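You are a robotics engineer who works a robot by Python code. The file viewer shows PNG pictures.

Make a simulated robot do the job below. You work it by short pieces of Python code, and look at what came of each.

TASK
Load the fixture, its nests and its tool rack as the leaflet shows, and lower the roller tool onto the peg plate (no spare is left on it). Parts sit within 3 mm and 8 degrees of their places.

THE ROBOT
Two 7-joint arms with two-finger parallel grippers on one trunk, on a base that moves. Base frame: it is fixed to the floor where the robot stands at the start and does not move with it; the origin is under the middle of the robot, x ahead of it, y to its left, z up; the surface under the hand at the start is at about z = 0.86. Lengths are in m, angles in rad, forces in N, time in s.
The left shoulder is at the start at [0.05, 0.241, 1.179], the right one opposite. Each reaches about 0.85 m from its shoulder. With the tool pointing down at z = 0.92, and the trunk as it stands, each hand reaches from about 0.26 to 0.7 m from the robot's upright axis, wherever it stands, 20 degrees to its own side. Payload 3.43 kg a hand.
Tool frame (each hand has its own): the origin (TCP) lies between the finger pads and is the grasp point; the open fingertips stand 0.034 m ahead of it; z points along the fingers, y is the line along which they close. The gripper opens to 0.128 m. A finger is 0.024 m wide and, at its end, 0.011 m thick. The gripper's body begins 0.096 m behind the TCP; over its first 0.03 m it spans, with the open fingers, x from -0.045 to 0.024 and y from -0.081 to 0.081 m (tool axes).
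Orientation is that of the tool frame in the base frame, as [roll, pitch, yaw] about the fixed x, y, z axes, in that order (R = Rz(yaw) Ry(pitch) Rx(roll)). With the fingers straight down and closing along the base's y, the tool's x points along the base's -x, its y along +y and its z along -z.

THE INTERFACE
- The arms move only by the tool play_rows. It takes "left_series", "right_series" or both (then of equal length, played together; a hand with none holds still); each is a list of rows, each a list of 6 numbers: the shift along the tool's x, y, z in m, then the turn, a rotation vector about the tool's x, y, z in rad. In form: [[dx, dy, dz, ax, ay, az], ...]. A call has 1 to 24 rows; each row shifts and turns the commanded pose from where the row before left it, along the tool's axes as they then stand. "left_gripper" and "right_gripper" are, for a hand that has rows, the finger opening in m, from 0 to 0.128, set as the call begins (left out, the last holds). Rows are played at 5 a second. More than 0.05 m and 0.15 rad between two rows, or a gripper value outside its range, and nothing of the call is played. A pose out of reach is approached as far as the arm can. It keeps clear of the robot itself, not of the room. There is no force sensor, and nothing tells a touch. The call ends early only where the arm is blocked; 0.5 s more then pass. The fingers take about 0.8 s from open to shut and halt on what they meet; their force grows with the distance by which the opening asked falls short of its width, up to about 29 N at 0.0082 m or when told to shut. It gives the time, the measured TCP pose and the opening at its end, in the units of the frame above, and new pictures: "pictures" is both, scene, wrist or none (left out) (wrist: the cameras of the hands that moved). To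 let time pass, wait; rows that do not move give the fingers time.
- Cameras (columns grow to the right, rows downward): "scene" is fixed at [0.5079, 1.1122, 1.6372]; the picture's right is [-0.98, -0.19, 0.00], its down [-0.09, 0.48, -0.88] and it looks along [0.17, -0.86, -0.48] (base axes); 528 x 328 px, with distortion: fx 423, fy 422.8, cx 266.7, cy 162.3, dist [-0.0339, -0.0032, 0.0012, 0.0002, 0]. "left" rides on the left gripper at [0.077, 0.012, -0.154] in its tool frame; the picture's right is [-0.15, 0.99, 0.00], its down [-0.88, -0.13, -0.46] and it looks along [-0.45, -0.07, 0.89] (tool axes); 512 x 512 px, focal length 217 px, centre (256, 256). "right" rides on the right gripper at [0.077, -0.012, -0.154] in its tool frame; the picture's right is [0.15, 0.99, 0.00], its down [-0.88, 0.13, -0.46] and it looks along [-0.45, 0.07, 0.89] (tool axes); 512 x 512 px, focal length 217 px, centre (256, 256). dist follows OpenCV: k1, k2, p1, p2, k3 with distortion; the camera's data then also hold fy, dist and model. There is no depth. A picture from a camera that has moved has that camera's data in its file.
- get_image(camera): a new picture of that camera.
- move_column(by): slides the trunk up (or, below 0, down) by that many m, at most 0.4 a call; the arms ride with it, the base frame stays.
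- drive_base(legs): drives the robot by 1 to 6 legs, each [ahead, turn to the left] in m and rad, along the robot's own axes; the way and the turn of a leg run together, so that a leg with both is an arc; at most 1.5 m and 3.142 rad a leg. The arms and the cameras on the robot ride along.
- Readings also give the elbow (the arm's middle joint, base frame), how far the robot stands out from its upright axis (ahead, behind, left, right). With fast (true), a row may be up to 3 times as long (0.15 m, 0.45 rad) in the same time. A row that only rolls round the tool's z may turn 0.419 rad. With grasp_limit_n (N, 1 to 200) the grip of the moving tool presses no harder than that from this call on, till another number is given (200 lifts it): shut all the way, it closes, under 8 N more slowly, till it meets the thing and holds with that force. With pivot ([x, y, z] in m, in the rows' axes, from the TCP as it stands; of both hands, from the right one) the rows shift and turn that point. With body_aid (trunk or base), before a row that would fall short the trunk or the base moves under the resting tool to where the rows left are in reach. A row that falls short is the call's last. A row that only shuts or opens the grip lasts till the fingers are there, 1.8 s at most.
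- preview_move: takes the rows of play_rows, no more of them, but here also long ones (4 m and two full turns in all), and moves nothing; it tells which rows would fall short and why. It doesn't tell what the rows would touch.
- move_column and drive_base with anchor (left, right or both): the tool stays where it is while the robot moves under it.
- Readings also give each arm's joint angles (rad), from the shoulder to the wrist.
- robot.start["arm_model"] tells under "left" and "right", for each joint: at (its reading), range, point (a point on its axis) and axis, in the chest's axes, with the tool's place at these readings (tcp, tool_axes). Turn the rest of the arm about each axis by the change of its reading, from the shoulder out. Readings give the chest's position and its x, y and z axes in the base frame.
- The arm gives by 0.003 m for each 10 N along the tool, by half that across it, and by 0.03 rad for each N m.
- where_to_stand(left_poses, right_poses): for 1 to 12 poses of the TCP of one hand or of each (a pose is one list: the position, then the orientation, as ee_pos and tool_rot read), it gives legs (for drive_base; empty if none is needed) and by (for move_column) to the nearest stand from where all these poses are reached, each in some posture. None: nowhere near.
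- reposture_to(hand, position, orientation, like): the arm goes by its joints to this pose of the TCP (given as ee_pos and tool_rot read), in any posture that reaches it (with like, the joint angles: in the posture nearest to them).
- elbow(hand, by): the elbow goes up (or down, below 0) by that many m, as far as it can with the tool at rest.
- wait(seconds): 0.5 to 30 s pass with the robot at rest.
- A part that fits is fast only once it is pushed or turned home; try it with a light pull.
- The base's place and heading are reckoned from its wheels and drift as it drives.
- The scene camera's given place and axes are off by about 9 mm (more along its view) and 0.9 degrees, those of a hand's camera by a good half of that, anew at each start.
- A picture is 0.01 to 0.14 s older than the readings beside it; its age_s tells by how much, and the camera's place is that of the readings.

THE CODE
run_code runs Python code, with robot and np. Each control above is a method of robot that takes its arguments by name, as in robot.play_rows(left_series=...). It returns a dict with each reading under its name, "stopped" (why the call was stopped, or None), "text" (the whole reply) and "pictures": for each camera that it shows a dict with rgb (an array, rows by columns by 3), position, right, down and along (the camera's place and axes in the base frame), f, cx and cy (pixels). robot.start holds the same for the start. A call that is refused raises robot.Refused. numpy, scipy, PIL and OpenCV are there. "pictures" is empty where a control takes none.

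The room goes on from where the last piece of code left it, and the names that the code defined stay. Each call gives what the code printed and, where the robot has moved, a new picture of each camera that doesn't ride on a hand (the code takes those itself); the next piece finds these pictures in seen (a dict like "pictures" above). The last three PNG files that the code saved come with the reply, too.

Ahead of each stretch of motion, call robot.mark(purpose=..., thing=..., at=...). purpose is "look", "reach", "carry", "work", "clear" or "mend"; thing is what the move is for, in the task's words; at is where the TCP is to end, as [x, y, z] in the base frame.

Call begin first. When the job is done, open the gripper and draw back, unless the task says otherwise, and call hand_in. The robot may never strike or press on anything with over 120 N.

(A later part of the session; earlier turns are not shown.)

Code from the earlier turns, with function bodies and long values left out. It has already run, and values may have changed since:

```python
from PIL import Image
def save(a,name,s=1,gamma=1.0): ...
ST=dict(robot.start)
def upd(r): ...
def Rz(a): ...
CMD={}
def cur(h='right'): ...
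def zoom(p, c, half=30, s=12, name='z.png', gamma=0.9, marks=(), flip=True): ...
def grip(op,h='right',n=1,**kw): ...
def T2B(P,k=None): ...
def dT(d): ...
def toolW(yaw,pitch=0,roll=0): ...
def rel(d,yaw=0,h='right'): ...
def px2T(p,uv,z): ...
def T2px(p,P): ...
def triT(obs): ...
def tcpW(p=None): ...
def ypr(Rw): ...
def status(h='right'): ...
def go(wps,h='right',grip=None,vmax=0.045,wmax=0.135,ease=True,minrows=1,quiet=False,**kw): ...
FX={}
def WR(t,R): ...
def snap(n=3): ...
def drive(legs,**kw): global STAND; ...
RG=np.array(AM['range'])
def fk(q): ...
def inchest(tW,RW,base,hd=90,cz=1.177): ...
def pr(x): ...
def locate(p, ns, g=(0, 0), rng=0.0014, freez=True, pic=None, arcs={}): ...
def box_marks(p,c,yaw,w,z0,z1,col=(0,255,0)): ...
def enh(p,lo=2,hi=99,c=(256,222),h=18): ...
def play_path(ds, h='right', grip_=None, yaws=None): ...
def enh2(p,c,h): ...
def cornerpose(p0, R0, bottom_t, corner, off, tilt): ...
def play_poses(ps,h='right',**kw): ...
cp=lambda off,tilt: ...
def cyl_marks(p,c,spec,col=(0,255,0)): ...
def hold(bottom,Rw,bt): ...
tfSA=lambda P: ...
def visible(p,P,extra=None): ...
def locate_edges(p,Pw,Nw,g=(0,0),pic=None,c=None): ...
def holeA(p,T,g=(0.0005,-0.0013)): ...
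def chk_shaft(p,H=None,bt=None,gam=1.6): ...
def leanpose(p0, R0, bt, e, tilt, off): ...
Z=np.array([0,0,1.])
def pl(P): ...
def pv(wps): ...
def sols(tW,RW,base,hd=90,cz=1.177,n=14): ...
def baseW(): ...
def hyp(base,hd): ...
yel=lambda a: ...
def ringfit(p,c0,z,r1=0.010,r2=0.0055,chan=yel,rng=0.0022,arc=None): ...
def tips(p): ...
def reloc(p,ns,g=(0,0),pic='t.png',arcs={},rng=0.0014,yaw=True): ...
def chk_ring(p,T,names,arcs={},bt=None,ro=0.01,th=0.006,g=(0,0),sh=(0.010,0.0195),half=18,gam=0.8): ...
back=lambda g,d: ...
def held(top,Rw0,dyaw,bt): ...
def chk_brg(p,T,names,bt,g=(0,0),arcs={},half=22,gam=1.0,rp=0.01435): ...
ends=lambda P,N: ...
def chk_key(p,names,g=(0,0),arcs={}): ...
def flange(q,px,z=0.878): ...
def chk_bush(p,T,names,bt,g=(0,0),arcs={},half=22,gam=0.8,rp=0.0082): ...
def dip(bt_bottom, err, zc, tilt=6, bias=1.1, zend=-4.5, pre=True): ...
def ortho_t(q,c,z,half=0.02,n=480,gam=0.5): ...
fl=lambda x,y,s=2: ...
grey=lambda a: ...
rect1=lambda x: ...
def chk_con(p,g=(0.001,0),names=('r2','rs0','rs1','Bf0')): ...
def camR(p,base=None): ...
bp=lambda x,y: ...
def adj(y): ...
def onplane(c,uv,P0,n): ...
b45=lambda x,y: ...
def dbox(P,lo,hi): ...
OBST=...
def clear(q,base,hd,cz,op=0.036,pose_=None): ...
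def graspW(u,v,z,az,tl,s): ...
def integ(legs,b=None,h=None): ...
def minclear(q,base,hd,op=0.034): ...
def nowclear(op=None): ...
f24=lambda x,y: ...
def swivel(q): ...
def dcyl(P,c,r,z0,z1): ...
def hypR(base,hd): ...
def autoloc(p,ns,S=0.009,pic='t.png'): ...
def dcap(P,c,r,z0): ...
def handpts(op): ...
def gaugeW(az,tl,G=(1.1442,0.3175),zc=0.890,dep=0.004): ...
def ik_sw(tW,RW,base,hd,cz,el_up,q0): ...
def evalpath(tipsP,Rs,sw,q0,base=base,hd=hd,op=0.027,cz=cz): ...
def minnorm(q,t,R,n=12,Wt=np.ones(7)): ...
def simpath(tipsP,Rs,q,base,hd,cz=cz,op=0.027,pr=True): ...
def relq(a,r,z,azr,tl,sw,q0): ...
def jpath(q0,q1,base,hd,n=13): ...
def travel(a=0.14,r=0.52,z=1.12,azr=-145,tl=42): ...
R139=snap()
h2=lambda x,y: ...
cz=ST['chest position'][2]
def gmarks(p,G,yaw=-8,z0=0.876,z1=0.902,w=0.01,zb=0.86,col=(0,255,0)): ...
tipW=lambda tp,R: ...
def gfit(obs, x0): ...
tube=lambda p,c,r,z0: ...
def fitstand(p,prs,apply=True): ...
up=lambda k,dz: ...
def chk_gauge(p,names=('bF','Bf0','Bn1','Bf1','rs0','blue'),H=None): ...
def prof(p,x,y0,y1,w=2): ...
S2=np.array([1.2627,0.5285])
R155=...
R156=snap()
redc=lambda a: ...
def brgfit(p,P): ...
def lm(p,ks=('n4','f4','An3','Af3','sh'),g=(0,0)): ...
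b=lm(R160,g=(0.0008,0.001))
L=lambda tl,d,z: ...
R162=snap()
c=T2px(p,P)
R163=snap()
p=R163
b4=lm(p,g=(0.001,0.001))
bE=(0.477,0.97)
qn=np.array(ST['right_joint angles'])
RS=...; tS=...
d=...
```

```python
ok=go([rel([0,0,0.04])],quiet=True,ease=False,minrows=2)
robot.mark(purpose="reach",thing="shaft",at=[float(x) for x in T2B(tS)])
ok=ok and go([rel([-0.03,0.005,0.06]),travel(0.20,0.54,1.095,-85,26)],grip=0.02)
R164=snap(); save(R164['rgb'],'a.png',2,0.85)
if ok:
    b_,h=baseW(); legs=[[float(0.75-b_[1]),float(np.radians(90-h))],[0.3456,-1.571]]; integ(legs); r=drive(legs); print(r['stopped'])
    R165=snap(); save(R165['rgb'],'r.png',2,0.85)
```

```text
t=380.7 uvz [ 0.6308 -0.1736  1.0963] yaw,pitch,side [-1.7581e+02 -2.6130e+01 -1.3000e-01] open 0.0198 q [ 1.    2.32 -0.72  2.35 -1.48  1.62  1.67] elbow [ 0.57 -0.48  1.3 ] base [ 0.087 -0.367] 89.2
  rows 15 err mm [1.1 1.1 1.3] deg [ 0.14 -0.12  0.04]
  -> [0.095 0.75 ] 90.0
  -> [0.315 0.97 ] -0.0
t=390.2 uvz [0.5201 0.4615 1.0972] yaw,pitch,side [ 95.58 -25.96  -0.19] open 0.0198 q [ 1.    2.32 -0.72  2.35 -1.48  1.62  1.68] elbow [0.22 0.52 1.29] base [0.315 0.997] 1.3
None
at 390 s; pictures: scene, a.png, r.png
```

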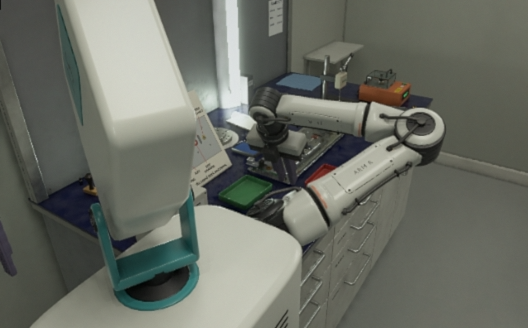

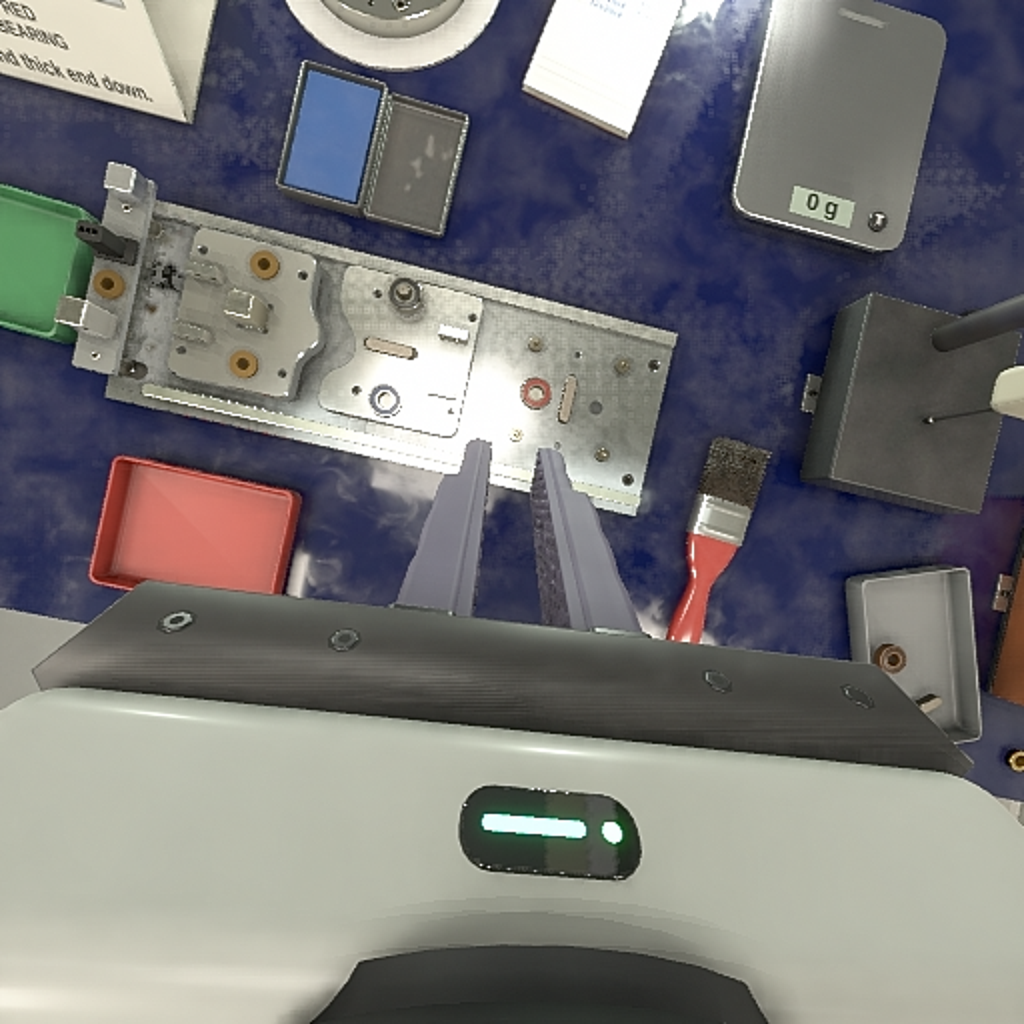

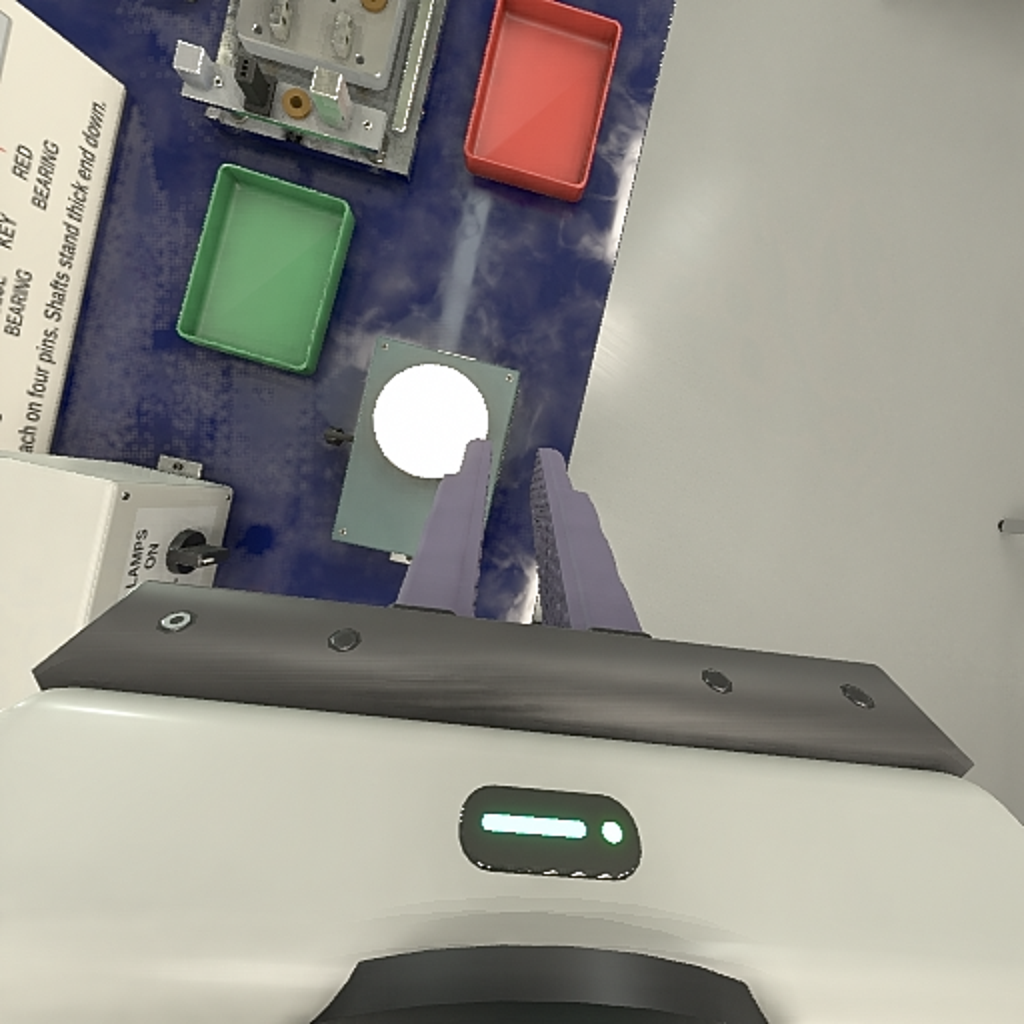

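```python
p=R165; sc=px2T(R139,h2(313.5,534),0.915); print(sc)
fitstand(p,[(h2(296,102),up('r1',0.003)),(h2(367,126),FX['rs1'][0]),(h2(218,82),FX['rs0'][0]),(h2(360,59),FX['Bn0'][0]),(h2(257,28),FX['Bf0'][0]),(h2(510.5,378.5),sc)]); status()
for px in((676,2),(572,450)): print('edge',px2T(p,h2(*px),0.8595).round(4))
Image.fromarray(np.hstack([zoom(R164,h2(90,315),24,10,None,1.2,flip=False),zoom(R165,h2(330,100),24,10,None,1.2,flip=False),zoom(R164,h2(545,395),24,10,None,1.8,flip=False)])).save('z.png')
```

```text
[0.52173549 0.33521588 0.915     ]
shift [-13.  -33.1] deg -1.22 res [[0.8, -0.9], [0.0, -1.6], [0.0, -0.5], [0.0, 1.1], [-0.3, 1.2], [-0.6, 0.8]]
t=390.2 uvz [0.5127 0.4326 1.0972] yaw,pitch,side [ 94.36 -25.96  -0.19] open 0.0198 q [ 1.    2.32 -0.72  2.35 -1.48  1.62  1.68] elbow [0.21 0.5  1.29] base [0.319 0.972] 0.1
edge [ 0.4454 -0.0566  0.8595]
edge [0.4515 0.3707 0.8595]
at 390 s; pictures: z.png
```

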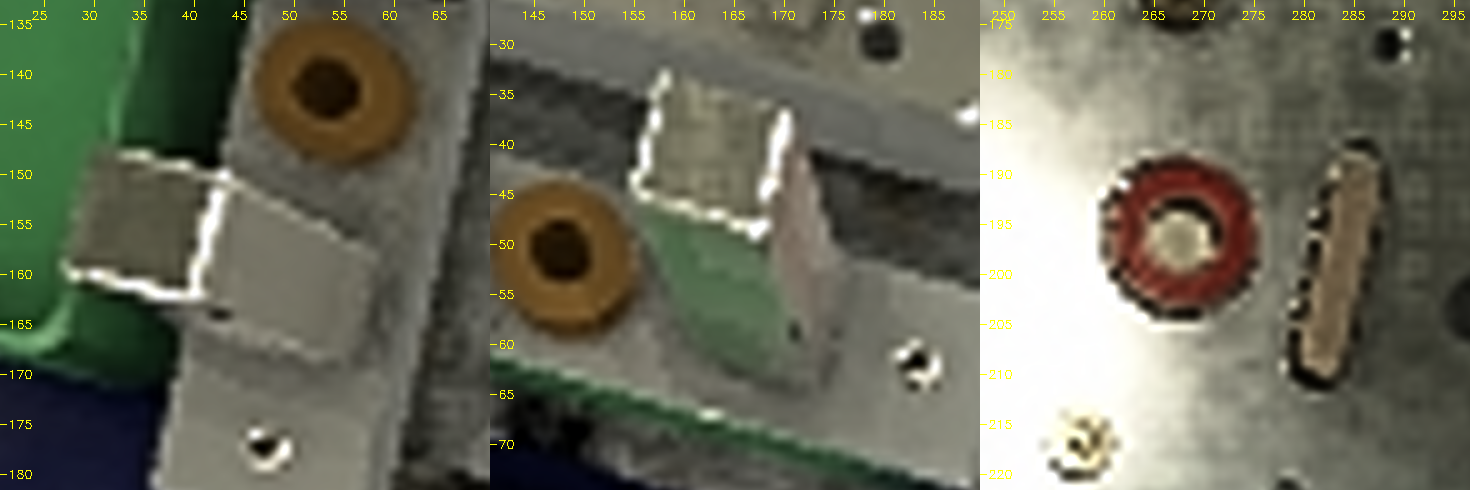

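```python
rs=triT([(R164,(47.3,177.3)),(R165,(183.2,62.3))]); bu=triT([(R164,(53.4,141.6)),(R165,(147.6,50.8))]); tp=triT([(R164,(35.3,155.3)),(R165,(162.7,41.2))]); print('screw',rs,'bush',bu,'top',tp)
for z in(0.898,0.900,0.902,0.904,0.906): 
    a=px2T(R164,(56.8,163.5),z); b_=px2T(R165,(166.5,63),z); print(z,round((b_[1]-a[1])*1000,1))
```

```text
screw (array([0.67795929, 0.15751221, 0.89848194]), [array([-0.1, -0.6]), array([0.5, 0.2])]) bush (array([0.73407987, 0.15678431, 0.90096875]), [array([-0.2, -0.6]), array([0.6, 0.2])]) top (array([0.70171968, 0.15573448, 0.92532751]), [array([-0.2, -0.6]), array([0.6, 0.2])])
0.898 17.5
0.9 20.6
0.902 23.8
0.904 27.0
0.906 30.1
at 390 s; pictures: none, as the robot has not moved
```

```python
b_,h=baseW(); d=np.array([0.469,0.971])-b_; a=2*(np.arctan2(d[1],d[0])-np.radians(h))
legs=[[float(np.linalg.norm(d)),float(a)],[0,float(np.radians(58-h)-a)]]; print(legs); integ(legs)
print([minclear(np.array(ST['right_joint angles']),(0.475,0.97),hh)[:2] for hh in(0,10,20,30,40,50)])
r=drive(legs); print(r['stopped'])
R166=snap(); save(R166['rgb'],'r.png',2,0.85)
```

```text
[[0.1502516595282467, -0.022473672924304623], [0, 1.0330640925355277]]
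  -> [0.469 0.971] -1.2
  -> [0.469 0.971] 58.0
[('box', (0.099, 'fing')), ('box', (0.08, 'fing')), ('box', (0.08, 'fing')), ('leaf', (0.065, 'fing')), ('leaf', (0.082, 'fing')), ('leaf', (0.159, 'fing'))]
t=394.2 uvz [1.0342 0.8393 1.0955] yaw,pitch,side [ 1.5129e+02 -2.5960e+01 -1.3000e-01] open 0.0198 q [ 1.    2.32 -0.72  2.35 -1.48  1.62  1.68] elbow [0.81 0.62 1.3 ] base [0.473 0.97 ] 56.9
None
at 394 s; pictures: scene, r.png
```

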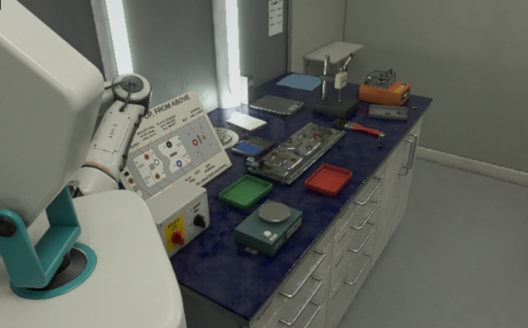

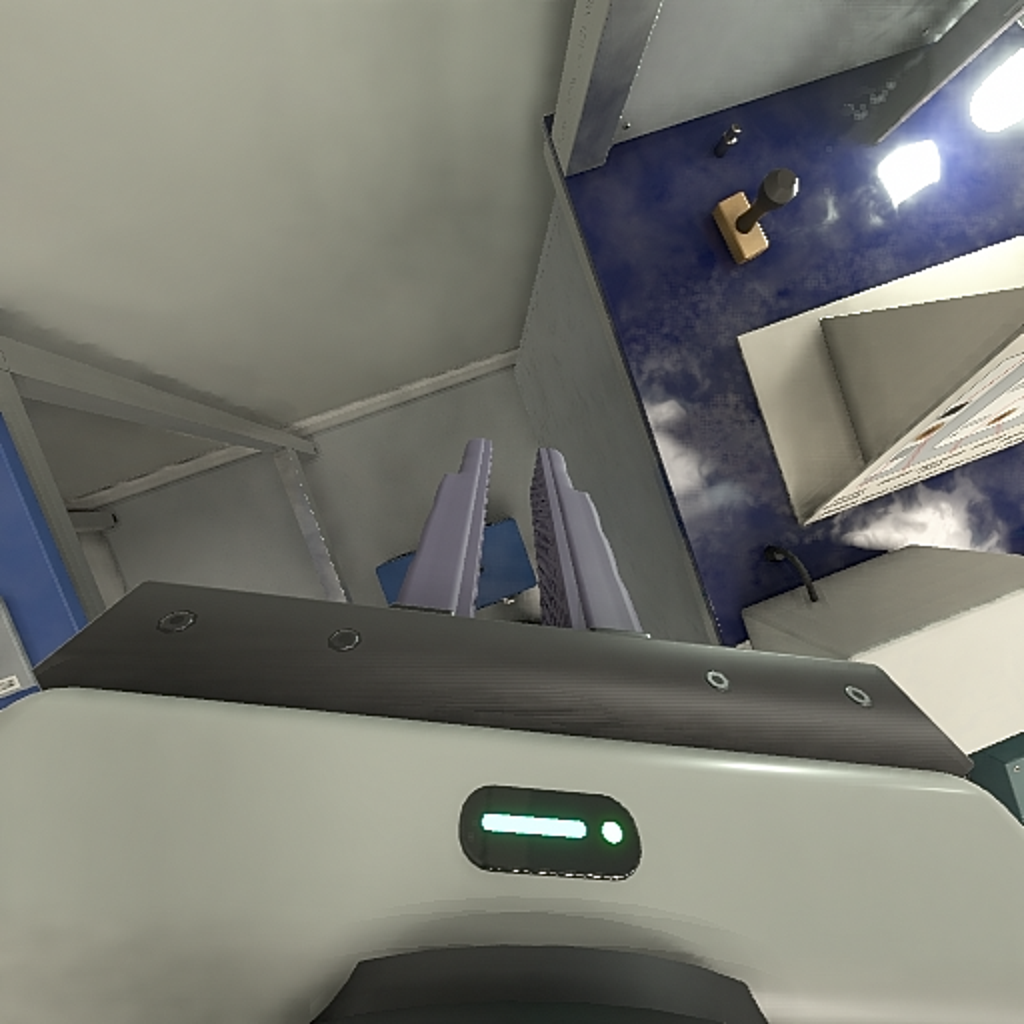

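```python
p=R166
fitstand(p,[(h2(738,337),np.array([1.0946,0.573,0.862])),(h2(804,526),np.array([0.9015,0.573,0.862])),(h2(606,164),np.array([1.2868,0.6364,0.8595])),(h2(773,553),np.array([0.8877,0.6088,0.863]))]); status()
print('shaft top',px2T(p,h2(736,129),0.887).round(4),'knob',px2T(p,h2(783,183),0.935).round(4))
base,hd=baseW(); qn=np.array(ST['right_joint angles'])
RI=toolW(-42-180,-28); tI=np.array([1.19,0.63,1.01]); qI,e=ik_sw(tI,RI,base,hd,cz,105,np.array([-0.3,2.2,-1.4,1.3,0.3,0.5,0.0])); print(qI.round(2),round(swivel(qI)),e,jpath(qn,qI,base,hd))
for s in np.linspace(0,1,9):
    q=qn+(qI-qn)*s; a,b_,_=fk(q); print('   ',(Rz(np.radians(hd))@a+[*base,cz]).round(3),minclear(q,base,hd,0.021))
q=qI
for d,R in(([-0.025,0.035,0.095],toolW(-210,-28)),([-0.008,0.008,0.06],RS),([-0.003,0.002,0.03],RS),([0,0,0],RS)):
    a,b_=inchest(tS+d,R,base,hd,cz); q=minnorm(q,a,b_); print('    ',q.round(2),round(swivel(q)),{k:v for k,v in clear(q,base,hd,cz,0.021)[0].items() if v[0]<0.04})
```

```text
shift [-2.   8.3] deg 0.08 res [[-0.3, 0.6], [0.8, 1.6], [-0.6, -0.5], [0.1, -1.8]]
t=394.2 uvz [1.0319 0.8477 1.0955] yaw,pitch,side [ 1.5136e+02 -2.5960e+01 -1.3000e-01] open 0.0198 q [ 1.    2.32 -0.72  2.35 -1.48  1.62  1.68] elbow [0.81 0.63 1.3 ] base [0.47  0.977] 57.0
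shaft top [1.263  0.5295 0.887 ] knob [1.1839 0.5485 0.935 ]
[-0.25  2.49 -1.4   1.61 -0.02  0.38  0.35] 98 0.0013738250869703478 (np.float64(0.118), np.float64(0.055), ('leaf', (0.049, 'body')))
    [1.029 0.847 1.096] ('box', (0.22, 'upper'), 0.235, array([0.81, 0.62, 1.3 ]))
    [1.015 0.855 1.052] ('leaf', (0.224, 'body'), 0.224, array([0.82, 0.64, 1.32]))
    [1.005 0.86  1.019] ('leaf', (0.213, 'body'), 0.213, array([0.83, 0.66, 1.34]))
    [1.009 0.857 0.994] ('leaf', (0.199, 'body'), 0.199, array([0.84, 0.68, 1.36]))
    [1.027 0.844 0.973] ('leaf', (0.177, 'body'), 0.177, array([0.85, 0.71, 1.38]))
    [1.059 0.813 0.959] ('post', (0.14, 'cam'), 0.147, array([0.86, 0.74, 1.39]))
    [1.101 0.764 0.955] ('post', (0.103, 'cam'), 0.11, array([0.87, 0.77, 1.4 ]))
    [1.146 0.7   0.969] ('leaf', (0.072, 'body'), 0.072, array([0.89, 0.8 , 1.4 ]))
    [1.191 0.629 1.009] ('leaf', (0.049, 'body'), 0.049, array([0.9 , 0.83, 1.4 ]))
     [ 0.04  2.27 -1.52  1.3  -0.12  0.48  0.05] 86 {'wall': (0.032, 'fing'), 'post': (0.034, 'body'), 'stamp': (0.036, 'fing')}
     [ 0.25  2.11 -1.62  1.11 -0.15  0.53 -0.16] 79 {'wall': (0.016, 'fing'), 'post': (0.031, 'body'), 'stamp': (0.037, 'fing')}
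     [ 0.28  2.03 -1.67  1.04 -0.14  0.5  -0.18] 79 {'leaf': (0.031, 'fore'), 'wall': (0.011, 'fing'), 'post': (0.03, 'body'), 'stamp': (0.029, 'fing')}
     [ 0.32  1.96 -1.71  1.   -0.12  0.47 -0.2 ] 79 {'leaf': (0.016, 'fore'), 'wall': (0.008, 'fing'), 'post': (0.029, 'body'), 'stamp': (0.02, 'fing')}
at 394 s; pictures: none, as the robot has not moved
```

```python
for azI,tI,azS in((-28,(1.205,0.64,0.995),-25),(-28,(1.20,0.645,0.98),-25),(-32,(1.20,0.64,0.985),-25),(-25,(1.21,0.645,0.985),-25)):
  for sw in(98,108):
    tS,RS=graspW(S2[0],S2[1],0.8665,azS,28,0.003); RI=toolW(azI-180,-28); tI=np.array(tI)
    qI,e=ik_sw(tI,RI,base,hd,cz,sw,np.array([-0.3,2.2,-1.4,1.3,0.3,0.5,0.0])); print(azI,tI,qI.round(2),round(swivel(qI)),round(e,4),jpath(qn,qI,base,hd))
    q=qI; o=[]
    for d,R in(([-0.018,0.045,0.085],RS),([-0.006,0.008,0.055],RS),([0,0,0],RS)):
        a,b_=inchest(tS+d,R,base,hd,cz); q=minnorm(q,a,b_); o.append({k:v[0] for k,v in clear(q,base,hd,cz,0.021)[0].items() if v[0]<0.04})
    print('     ',round(swivel(q)),o)
```

```text
-28 [1.205 0.64  0.995] [-0.24  2.44 -1.41  1.6   0.33  0.34 -0.21] 98 0.0 (np.float64(0.129), np.float64(0.047), ('post', (0.042, 'fing')))
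      94 [{'wall': 0.026, 'post': 0.034, 'stamp': 0.038}, {'wall': 0.014, 'post': 0.026, 'stamp': 0.034}, {'leaf': 0.028, 'wall': 0.008, 'post': 0.026, 'stamp': 0.018}]
-28 [1.205 0.64  0.995] [-0.4   2.46 -1.44  1.6   0.73  0.41 -0.51] 108 0.0 (np.float64(0.137), np.float64(0.051), ('post', (0.042, 'fing')))
      107 [{'wall': 0.026, 'post': 0.034, 'stamp': 0.038}, {'wall': 0.014, 'post': 0.026, 'stamp': 0.034}, {'leaf': 0.033, 'wall': 0.008, 'post': 0.026, 'stamp': 0.018}]
-28 [1.2   0.645 0.98 ] [-0.25  2.43 -1.4   1.64  0.36  0.29 -0.25] 98 0.0 (np.float64(0.135), np.float64(0.04), ('post', (0.047, 'fing')))
      95 [{'wall': 0.026, 'post': 0.034, 'stamp': 0.038}, {'wall': 0.014, 'post': 0.026, 'stamp': 0.034}, {'leaf': 0.029, 'wall': 0.008, 'post': 0.026, 'stamp': 0.018}]
-28 [1.2   0.645 0.98 ] [-0.41  2.45 -1.42  1.64  0.8   0.36 -0.58] 108 0.0 (np.float64(0.144), np.float64(0.043), ('post', (0.047, 'fing')))
      109 [{'wall': 0.026, 'post': 0.034, 'stamp': 0.038}, {'wall': 0.014, 'post': 0.026, 'stamp': 0.034}, {'leaf': 0.034, 'wall': 0.008, 'post': 0.026, 'stamp': 0.018}]
-32 [1.2   0.64  0.985] [-0.26  2.44 -1.39  1.63  0.23  0.31 -0.05] 98 0.0 (np.float64(0.131), np.float64(0.044), ('post', (0.047, 'fing')))
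      90 [{'wall': 0.026, 'post': 0.034, 'stamp': 0.038}, {'wall': 0.014, 'post': 0.026, 'stamp': 0.034}, {'leaf': 0.026, 'wall': 0.008, 'post': 0.026, 'stamp': 0.018}]
-32 [1.2   0.64  0.985] [-0.42  2.46 -1.41  1.63  0.68  0.36 -0.4 ] 108 0.0 (np.float64(0.141), np.float64(0.048), ('post', (0.047, 'fing')))
      105 [{'wall': 0.026, 'post': 0.034, 'stamp': 0.038}, {'wall': 0.014, 'post': 0.026, 'stamp': 0.034}, {'leaf': 0.033, 'wall': 0.008, 'post': 0.026, 'stamp': 0.018}]
-25 [1.21  0.645 0.985] [-0.25  2.42 -1.4   1.6   0.41  0.33 -0.34] 98 0.0 (np.float64(0.133), np.float64(0.041), ('post', (0.038, 'fing')))
      97 [{'wall': 0.026, 'post': 0.034, 'stamp': 0.038}, {'wall': 0.014, 'post': 0.026, 'stamp': 0.034}, {'leaf': 0.03, 'wall': 0.008, 'post': 0.026, 'stamp': 0.018}]
-25 [1.21  0.645 0.985] [-0.41  2.44 -1.42  1.6   0.8   0.4  -0.63] 108 0.0 (np.float64(0.141), np.float64(0.045), ('post', (0.038, 'fing')))
      110 [{'wall': 0.026, 'post': 0.034, 'stamp': 0.038}, {'wall': 0.014, 'post': 0.026, 'stamp': 0.034}, {'leaf': 0.034, 'wall': 0.008, 'post': 0.026, 'stamp': 0.018}]
at 394 s; pictures: none, as the robot has not moved
```

```python
tS,RS=graspW(S2[0],S2[1],0.8665,-25,28,0.003); RI=toolW(-208,-28); tI=np.array([1.2,0.645,0.983])
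qI,e=ik_sw(tI,RI,base,hd,cz,100,np.array([-0.3,2.2,-1.4,1.3,0.3,0.5,0.0])); print(qI.round(2),jpath(qn,qI,base,hd))
P=WR(tI,RI); x=pl(P)
try:
    r=upd(robot.reposture_to(hand='right',position=x[:3],orientation=x[3:],like=[float(v) for v in qI])); CMD['right']=P; print(r['stopped']); status(); nowclear(); print('swivel',swivel(np.array(ST['right_joint angles'])))
    R167=snap(); save(R167['rgb'],'r.png',2,0.85); p=R167
    c=T2px(p,[*S2,0.873]); mk=cyl_marks(p,np.r_[S2,0],[(0.0059,0.8595),(0.0059,0.8775),(0.004,0.887)])
    Image.fromarray(np.hstack([zoom(p,c,22,12,None,0.6,marks=mk,flip=False),zoom(p,c,22,12,None,0.6,flip=False)])).save('z.png')
except robot.Refused as e: print('refused',e)
```

```text
[-0.28  2.44 -1.41  1.64  0.46  0.31 -0.32] (np.float64(0.136), np.float64(0.042), ('post', (0.047, 'fing')))
None
t=397.4 uvz [1.2004 0.6462 0.9833] yaw,pitch,side [ 1.5222e+02 -2.8190e+01 -2.0000e-02] open 0.0198 q [-0.27  2.44 -1.41  1.65  0.43  0.3  -0.31] elbow [0.92 0.83 1.39] base [0.47  0.977] 57.1
clear {'leaf': (0.056, 'body'), 'wall': (0.063, 'fing'), 'post': (0.051, 'fing'), 'stamp': (0.066, 'fing')} elbow [0.91 0.82 1.39]
swivel 99.19478934632674
at 397 s; pictures: scene, r.png, z.png
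```

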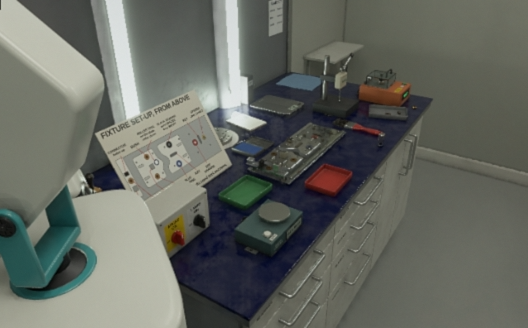

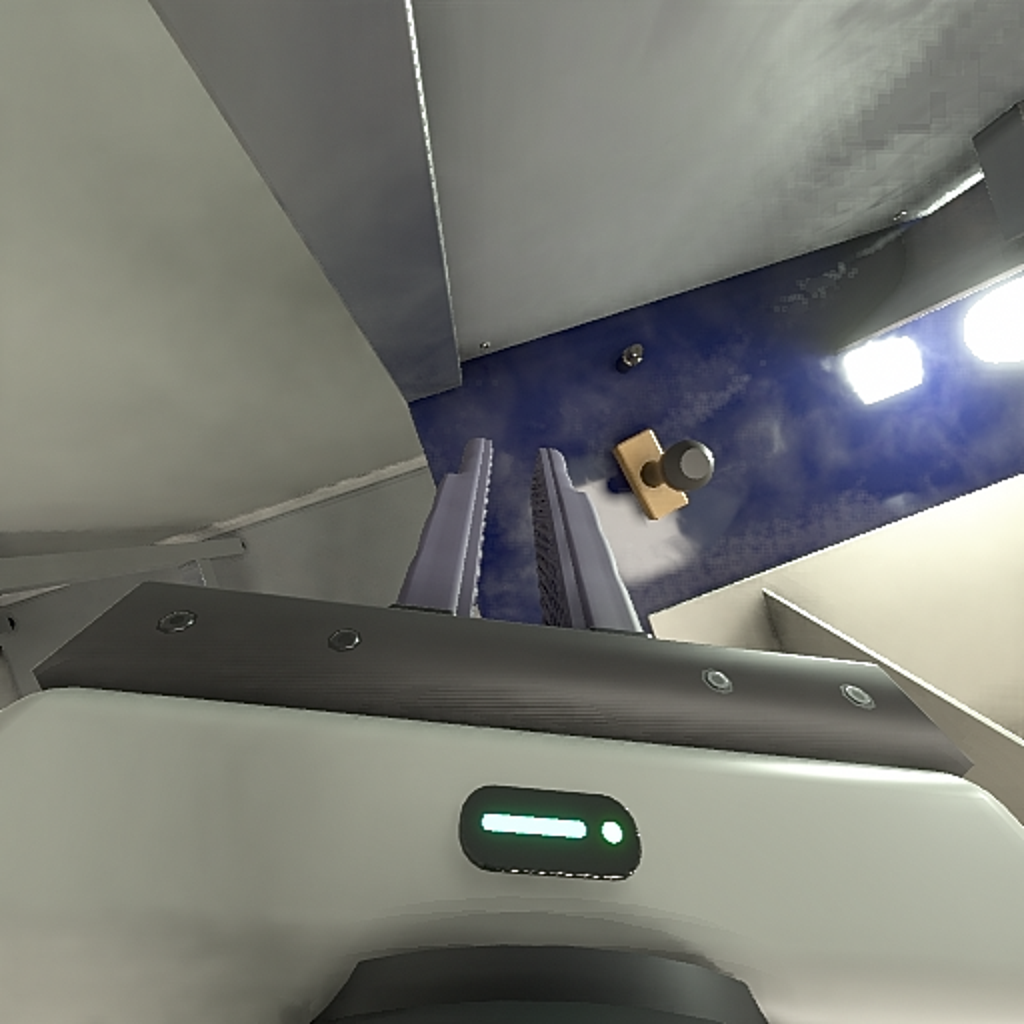

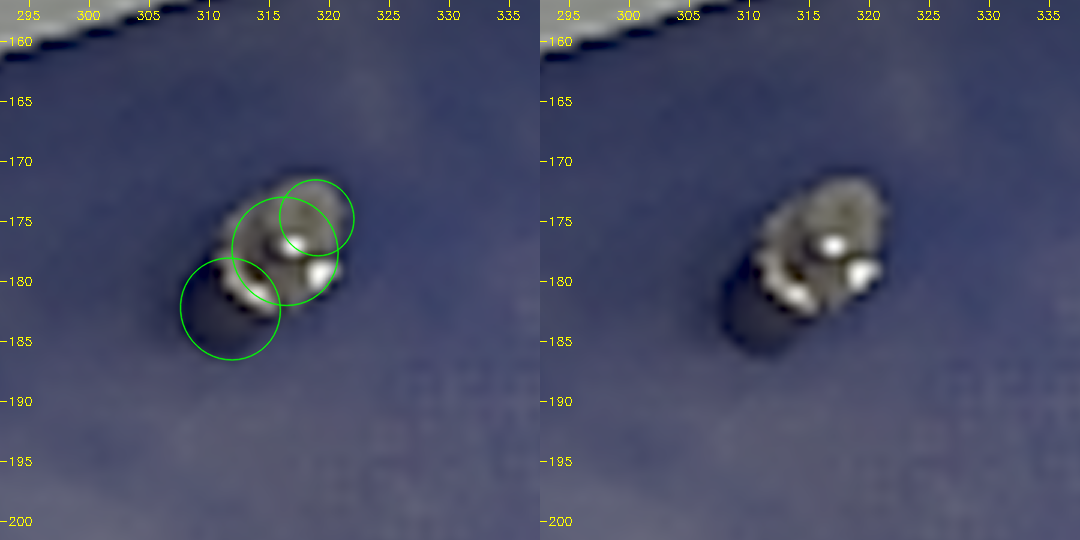

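```python
p=R167; print('wall',[px2T(p,h2(*x),0.8595).round(4) for x in((640,308),(500,351))],'knob',triT([(R166,h2(783,183)),(R167,h2(694,461))]),'post',px2T(p,h2(462,386),0.8595).round(4))
S2=np.array([1.2630,0.5293]); tS,RS=graspW(S2[0],S2[1],0.8665,-25,28,0.003)
wps=[WR(tS+[-0.022,0.045,0.075],RS),WR(tS+[-0.007,0.006,0.048],RS),WR(tS+[-0.003,0.0015,0.028],RS)]
q=np.array(ST['right_joint angles'])
for d in([-0.022,0.045,0.075],[-0.014,0.024,0.062],[-0.007,0.006,0.048],[-0.003,0.0015,0.028]):
    a,b_=inchest(tS+d,RS,base,hd,cz); q=minnorm(q,a,b_); print({k:v for k,v in clear(q,base,hd,cz,0.021)[0].items() if v[0]<0.04})
s=pv(wps); print(s)
if s=='OK':
    go(wps,vmax=0.028); nowclear(0.021); print('swivel',swivel(np.array(ST['right_joint angles'])))
    R168=snap(); save(R168['rgb'],'r.png',2,0.85); p=R168; print(dT(p['tcp'][0]-cur()[0])*1000)
    c=T2px(p,[*S2,0.873]); mk=cyl_marks(p,np.r_[S2,0],[(0.0059,0.8595),(0.0059,0.8775),(0.004,0.887)])
    Image.fromarray(np.hstack([zoom(p,c,22,12,None,0.6,marks=mk,flip=False),zoom(p,c,22,12,None,0.6,flip=False)])).save('z.png')
```

```text
wall [array([1.2963, 0.5038, 0.8595]), array([1.2992, 0.6066, 0.8595])] knob (array([1.18723897, 0.54030178, 0.92695238]), [array([0.5, 0. ]), array([-0.7, -0.2])]) post [1.2852 0.6391 0.8595]
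{'wall': (0.029, 'fing'), 'post': (0.038, 'body'), 'stamp': (0.03, 'fing')}
{'wall': (0.021, 'fing'), 'post': (0.03, 'body'), 'stamp': (0.029, 'fing')}
{'wall': (0.014, 'fing'), 'post': (0.027, 'body'), 'stamp': (0.031, 'fing')}
{'wall': (0.01, 'fing'), 'post': (0.026, 'body'), 'stamp': (0.026, 'fing')}
OK
t=399.6 uvz [1.2535 0.534  0.93  ] yaw,pitch,side [ 1.5481e+02 -2.8020e+01 -3.0000e-02] open 0.0198 q [-0.1   2.02 -1.6   1.05  0.38  0.51 -0.41] elbow [0.95 0.74 1.29] base [0.47  0.977] 57.1
  rows 7 err mm [ 1.1 -0.4 -0.2] deg [ 0.02 -0.03 -0.19]
clear {'leaf': (0.041, 'fore'), 'wall': (0.01, 'fing'), 'post': (0.025, 'body'), 'stamp': (0.026, 'fing'), 'room': (0.065, 'body')} elbow [0.95 0.74 1.29]
swivel 97.04290994360957
[ 1.34650747 -0.58818932 -0.4912188 ]
at 400 s; pictures: scene, r.png, z.png
```

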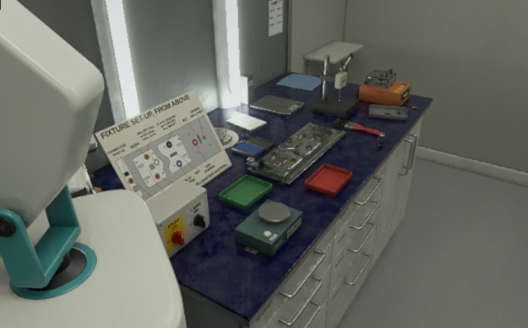

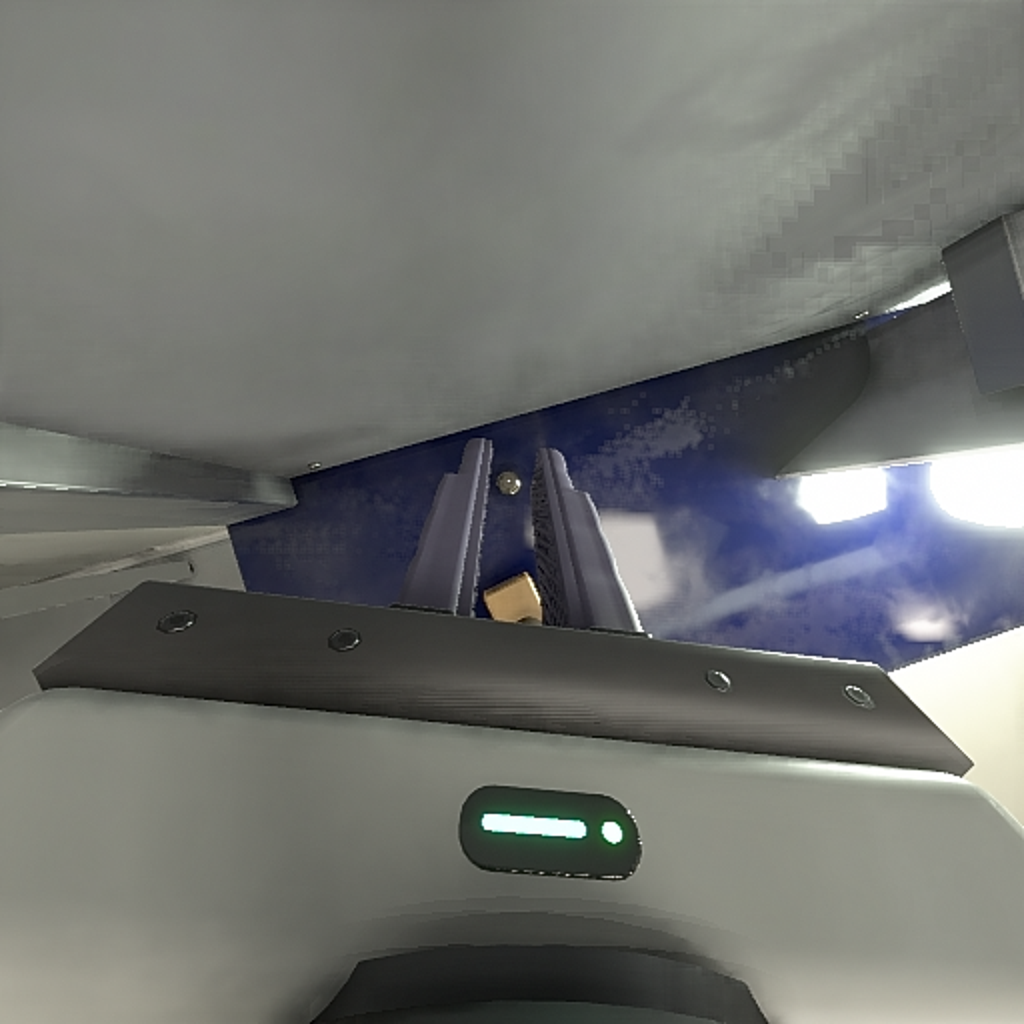

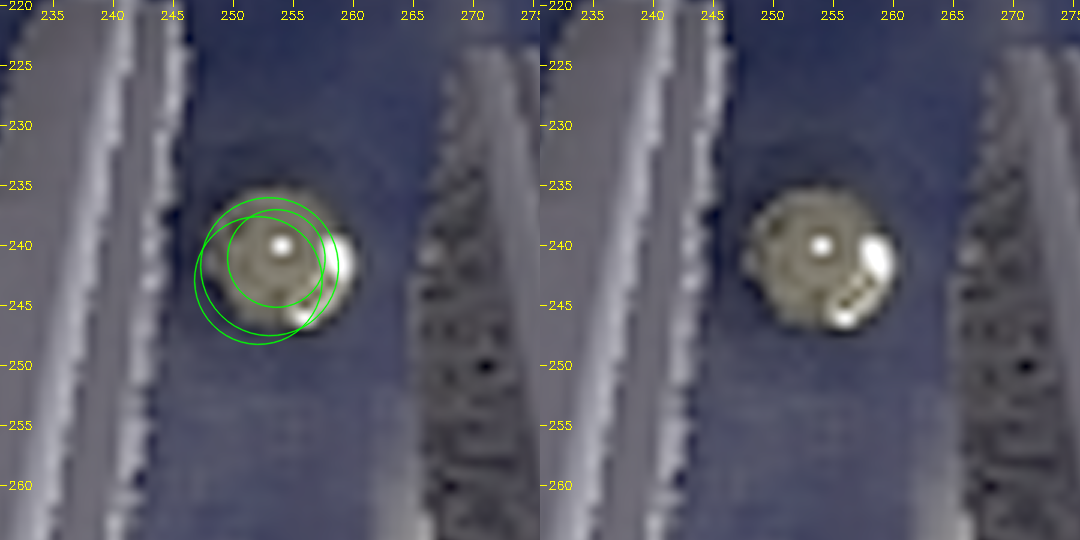

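```python
p=R168; S2=px2T(p,(253.7,240.9),0.8775)[:2]; print(S2)
tS,RS=graspW(S2[0],S2[1],0.8665,-25,28,0.003); D=tS-tcpW(p)[0]; print(D)
play_path([D*0.35,D*0.7,D*0.92,D]); nowclear(0.021)
R169=snap(); p=R169; t,R=tcpW(p); print(dT(p['tcp'][0]-cur()[0])*1000,dT(p['tcp'][0]-p['tcp_read'][0])*1000,'corner',t+R@[-0.012,0,0.034])
c=T2px(p,[*S2,0.873]); mk=cyl_marks(p,np.r_[S2,0],[(0.0059,0.8595),(0.0059,0.8775),(0.004,0.887)])
Image.fromarray(np.hstack([zoom(p,c,22,12,None,0.6,marks=mk,flip=False),zoom(p,c,22,12,None,0.6,flip=False)])).save('z.png')
```

```text
[1.26359065 0.52833803]
[ 0.00224415 -0.00187378 -0.02750878]
t=400.7 uvz [1.2551 0.5313 0.9023] yaw,pitch,side [ 1.5492e+02 -2.8020e+01 -3.0000e-02] open 0.0198 q [-0.09  1.95 -1.6   1.01  0.38  0.48 -0.41] elbow [0.95 0.73 1.27] base [0.47  0.977] 57.1
  err mm [ 0.4 -1.2 -0.3]
clear {'leaf': (0.03, 'fore'), 'strut': (0.078, 'fore'), 'wall': (0.008, 'fing'), 'post': (0.026, 'body'), 'stamp': (0.018, 'fing'), 'room': (0.063, 'body')} elbow [0.95 0.73 1.27]
[ 0.72778397 -1.9568866  -0.88322189] [ 0.33116887 -0.78253103 -0.53812618] corner [1.26031282 0.52833787 0.86610994]
at 401 s; pictures: scene, z.png
```

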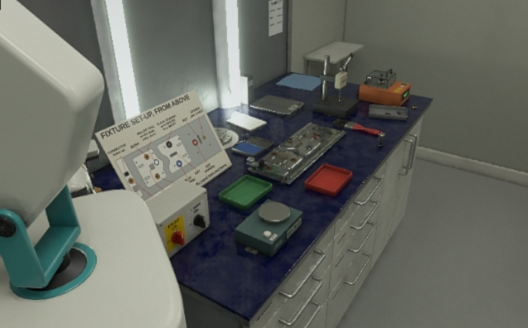

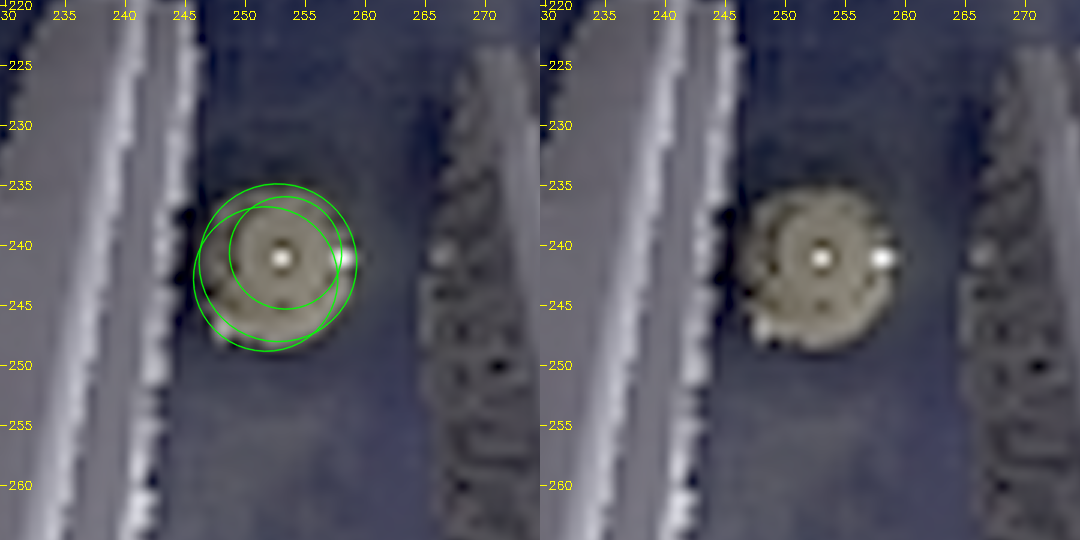

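```python
t,R=tcpW(p); Sx=px2T(p,(252.6,241.9),0.8775); off=R.T@(Sx-t); print(off)
play_path([R[:,1]*off[1]*1.2])
grip(0.0)
R170=snap(); p=R170; t,R=tcpW(p); print(dT(p['tcp'][0]-cur()[0])*1000,'corner',t+R@[-0.012,0,0.034],ypr(R))
c=T2px(p,[*S2,0.873]); mk=cyl_marks(p,np.r_[S2,0],[(0.0059,0.8595),(0.0059,0.8775),(0.004,0.887)])
Image.fromarray(np.hstack([zoom(p,c,16,16,None,0.6,marks=mk,flip=False),zoom(p,c,16,16,None,0.6,flip=False)])).save('z.png')
```

```text
[-0.00443546 -0.00143707  0.02512858]
t=401.2 uvz [1.2568 0.5339 0.9028] yaw,pitch,side [ 1.5481e+02 -2.8020e+01 -3.0000e-02] open 0.0198 q [-0.1   1.95 -1.59  1.01  0.37  0.48 -0.41] elbow [0.95 0.73 1.27] base [0.47  0.977] 57.1
  err mm [ 1.4 -0.2  0.1]
opening 0.0107 t 402.0
[ 0.34991353 -1.51683635 -0.48005085] corner [1.26058104 0.53032068 0.86650866] [ 1.549e+02 -2.791e+01 -1.200e-01]
at 402 s; pictures: scene, z.png
```

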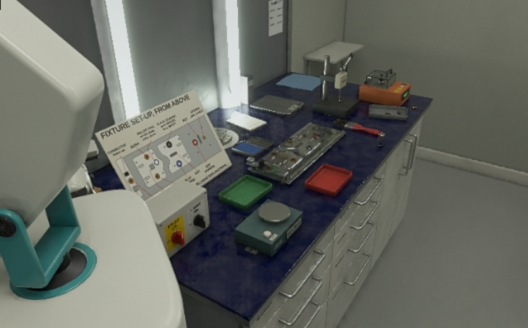

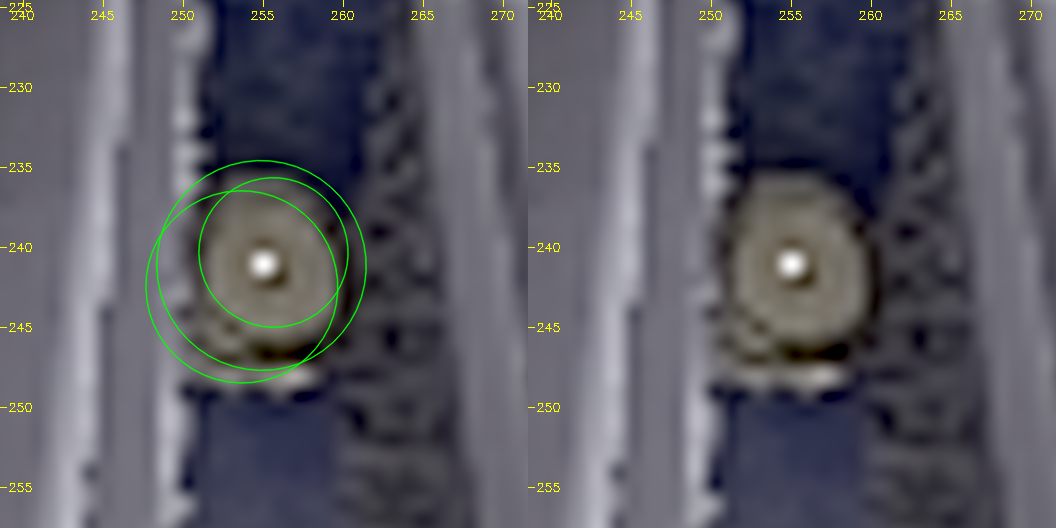

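```python
Psh=px2T(p,(254.7,242.0),0.8775); S2b=R.T@(Psh-[0,0,0.018]-t); S2ax=R.T@Z; print(S2b,S2ax,T2px(p,Psh+[0,0,0.0095]))
sh=FX['sh'][0]
robot.mark(purpose="carry",thing="shaft",at=[float(x) for x in T2B(sh+[-0.008,0,0.037])])
wps=[WR(tS+[-0.003,0.0015,0.03],RS),WR(tS+[-0.01,0.01,0.062],RS),WR(tS+[-0.028,0.055,0.088],RS),WR([1.18,0.69,1.015],toolW(-210,-28)),WR([1.10,0.81,1.06],toolW(-212,-28)),travel(0.24,0.53,1.09,-90,28)]
s=pv(wps); print(s)
if s=='OK':
    ok=go(wps,vmax=0.035); nowclear(); qn=np.array(ST['right_joint angles']); print('swivel',swivel(qn),[minclear(qn,base,hh)[:2] for hh in(0,10,20,30,40,50)])
    R171=snap(); save(R171['rgb'],'r.png',2,0.85)
    Image.fromarray(np.hstack([zoom(q,(255,242),16,16,None,0.6,flip=False) for q in(R170,R171)])).save('z.png')
```

```text
[-0.01286191  0.00050368  0.0414734 ] [ 0.46805496 -0.00202497 -0.88369704] [255.4371328  241.23582588]
OK
t=406.4 uvz [1.0453 0.8909 1.0906] yaw,pitch,side [ 1.4724e+02 -2.8020e+01  8.0000e-02] open 0.0107 q [ 0.63  2.28 -0.5   2.3  -1.46  1.54  1.89] elbow [0.85 0.67 1.34] base [0.47  0.977] 57.1
  rows 16 err mm [0.  0.5 0.6] deg [-0.08  0.03  0.17]
clear {} elbow [0.85 0.67 1.34]
swivel 24.625432592888416 [('box', (0.085, 'fing')), ('box', (0.075, 'fing')), ('box', (0.075, 'fing')), ('leaf', (0.064, 'fing')), ('leaf', (0.114, 'fing')), ('leaf', (0.205, 'fing'))]
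at 406 s; pictures: scene, r.png, z.png
```

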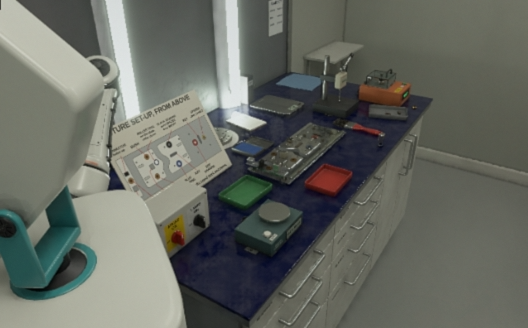

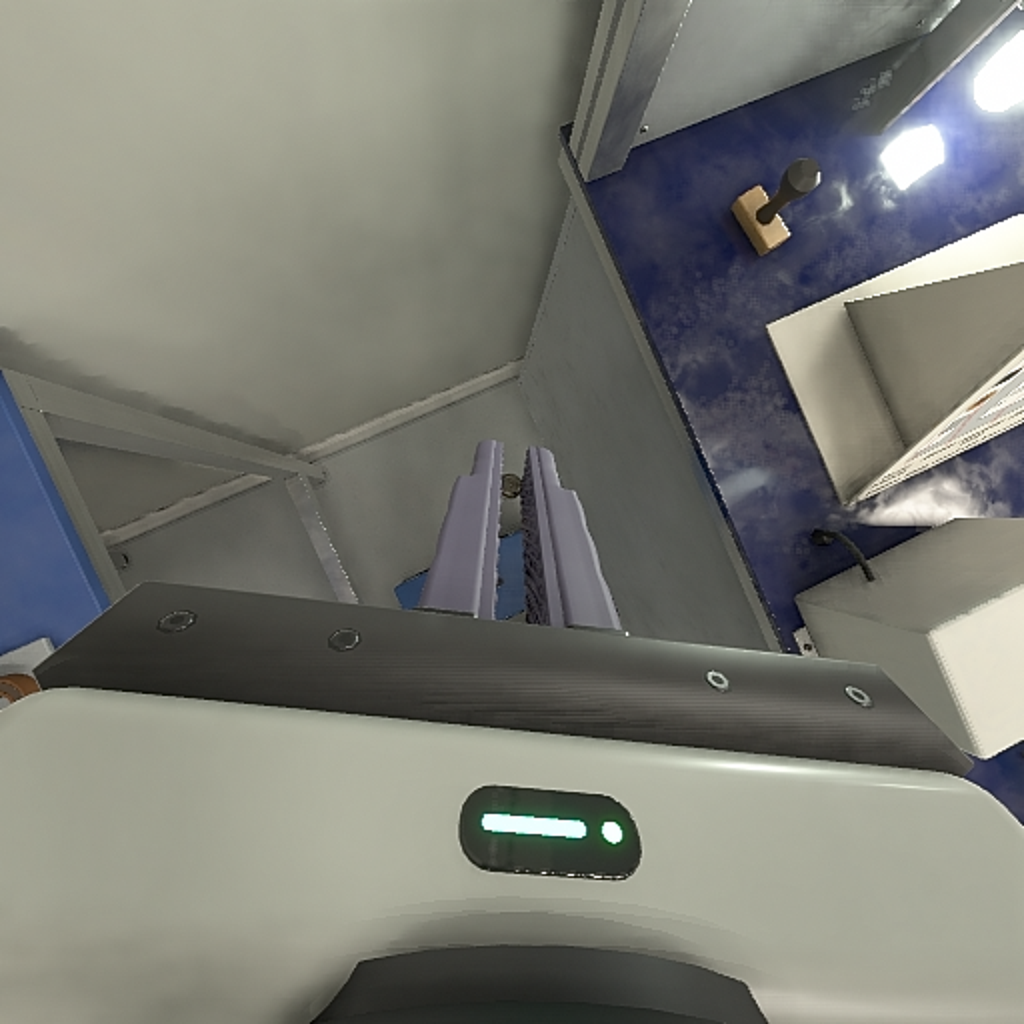

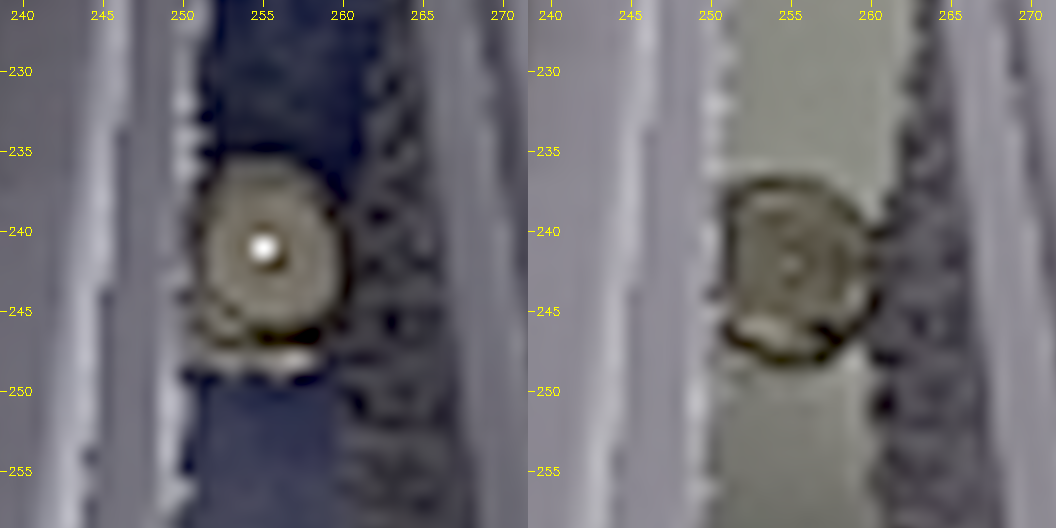

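```python
b_,h=baseW(); legs=[[0,float(np.radians(-h))],[-0.17,0],[-0.3456,1.571],[-1.24,0]]; integ(legs)
r=drive(legs); print(r['stopped'])
R172=snap(); save(R172['rgb'],'r.png',2,0.85)
```

```text
-> [0.47  0.977] 0.0
  -> [0.3   0.977] 0.0
  -> [0.08  0.757] 90.0
  -> [ 0.08  -0.483] 90.0
t=420.1 uvz [ 0.6621 -0.2466  1.0891] yaw,pitch,side [-1.7706e+02 -2.8020e+01 -3.0000e-02] open 0.0107 q [ 0.64  2.29 -0.51  2.3  -1.46  1.53  1.89] elbow [ 0.63 -0.54  1.35] base [ 0.143 -0.512] 92.8
None
at 420 s; pictures: scene, r.png
```

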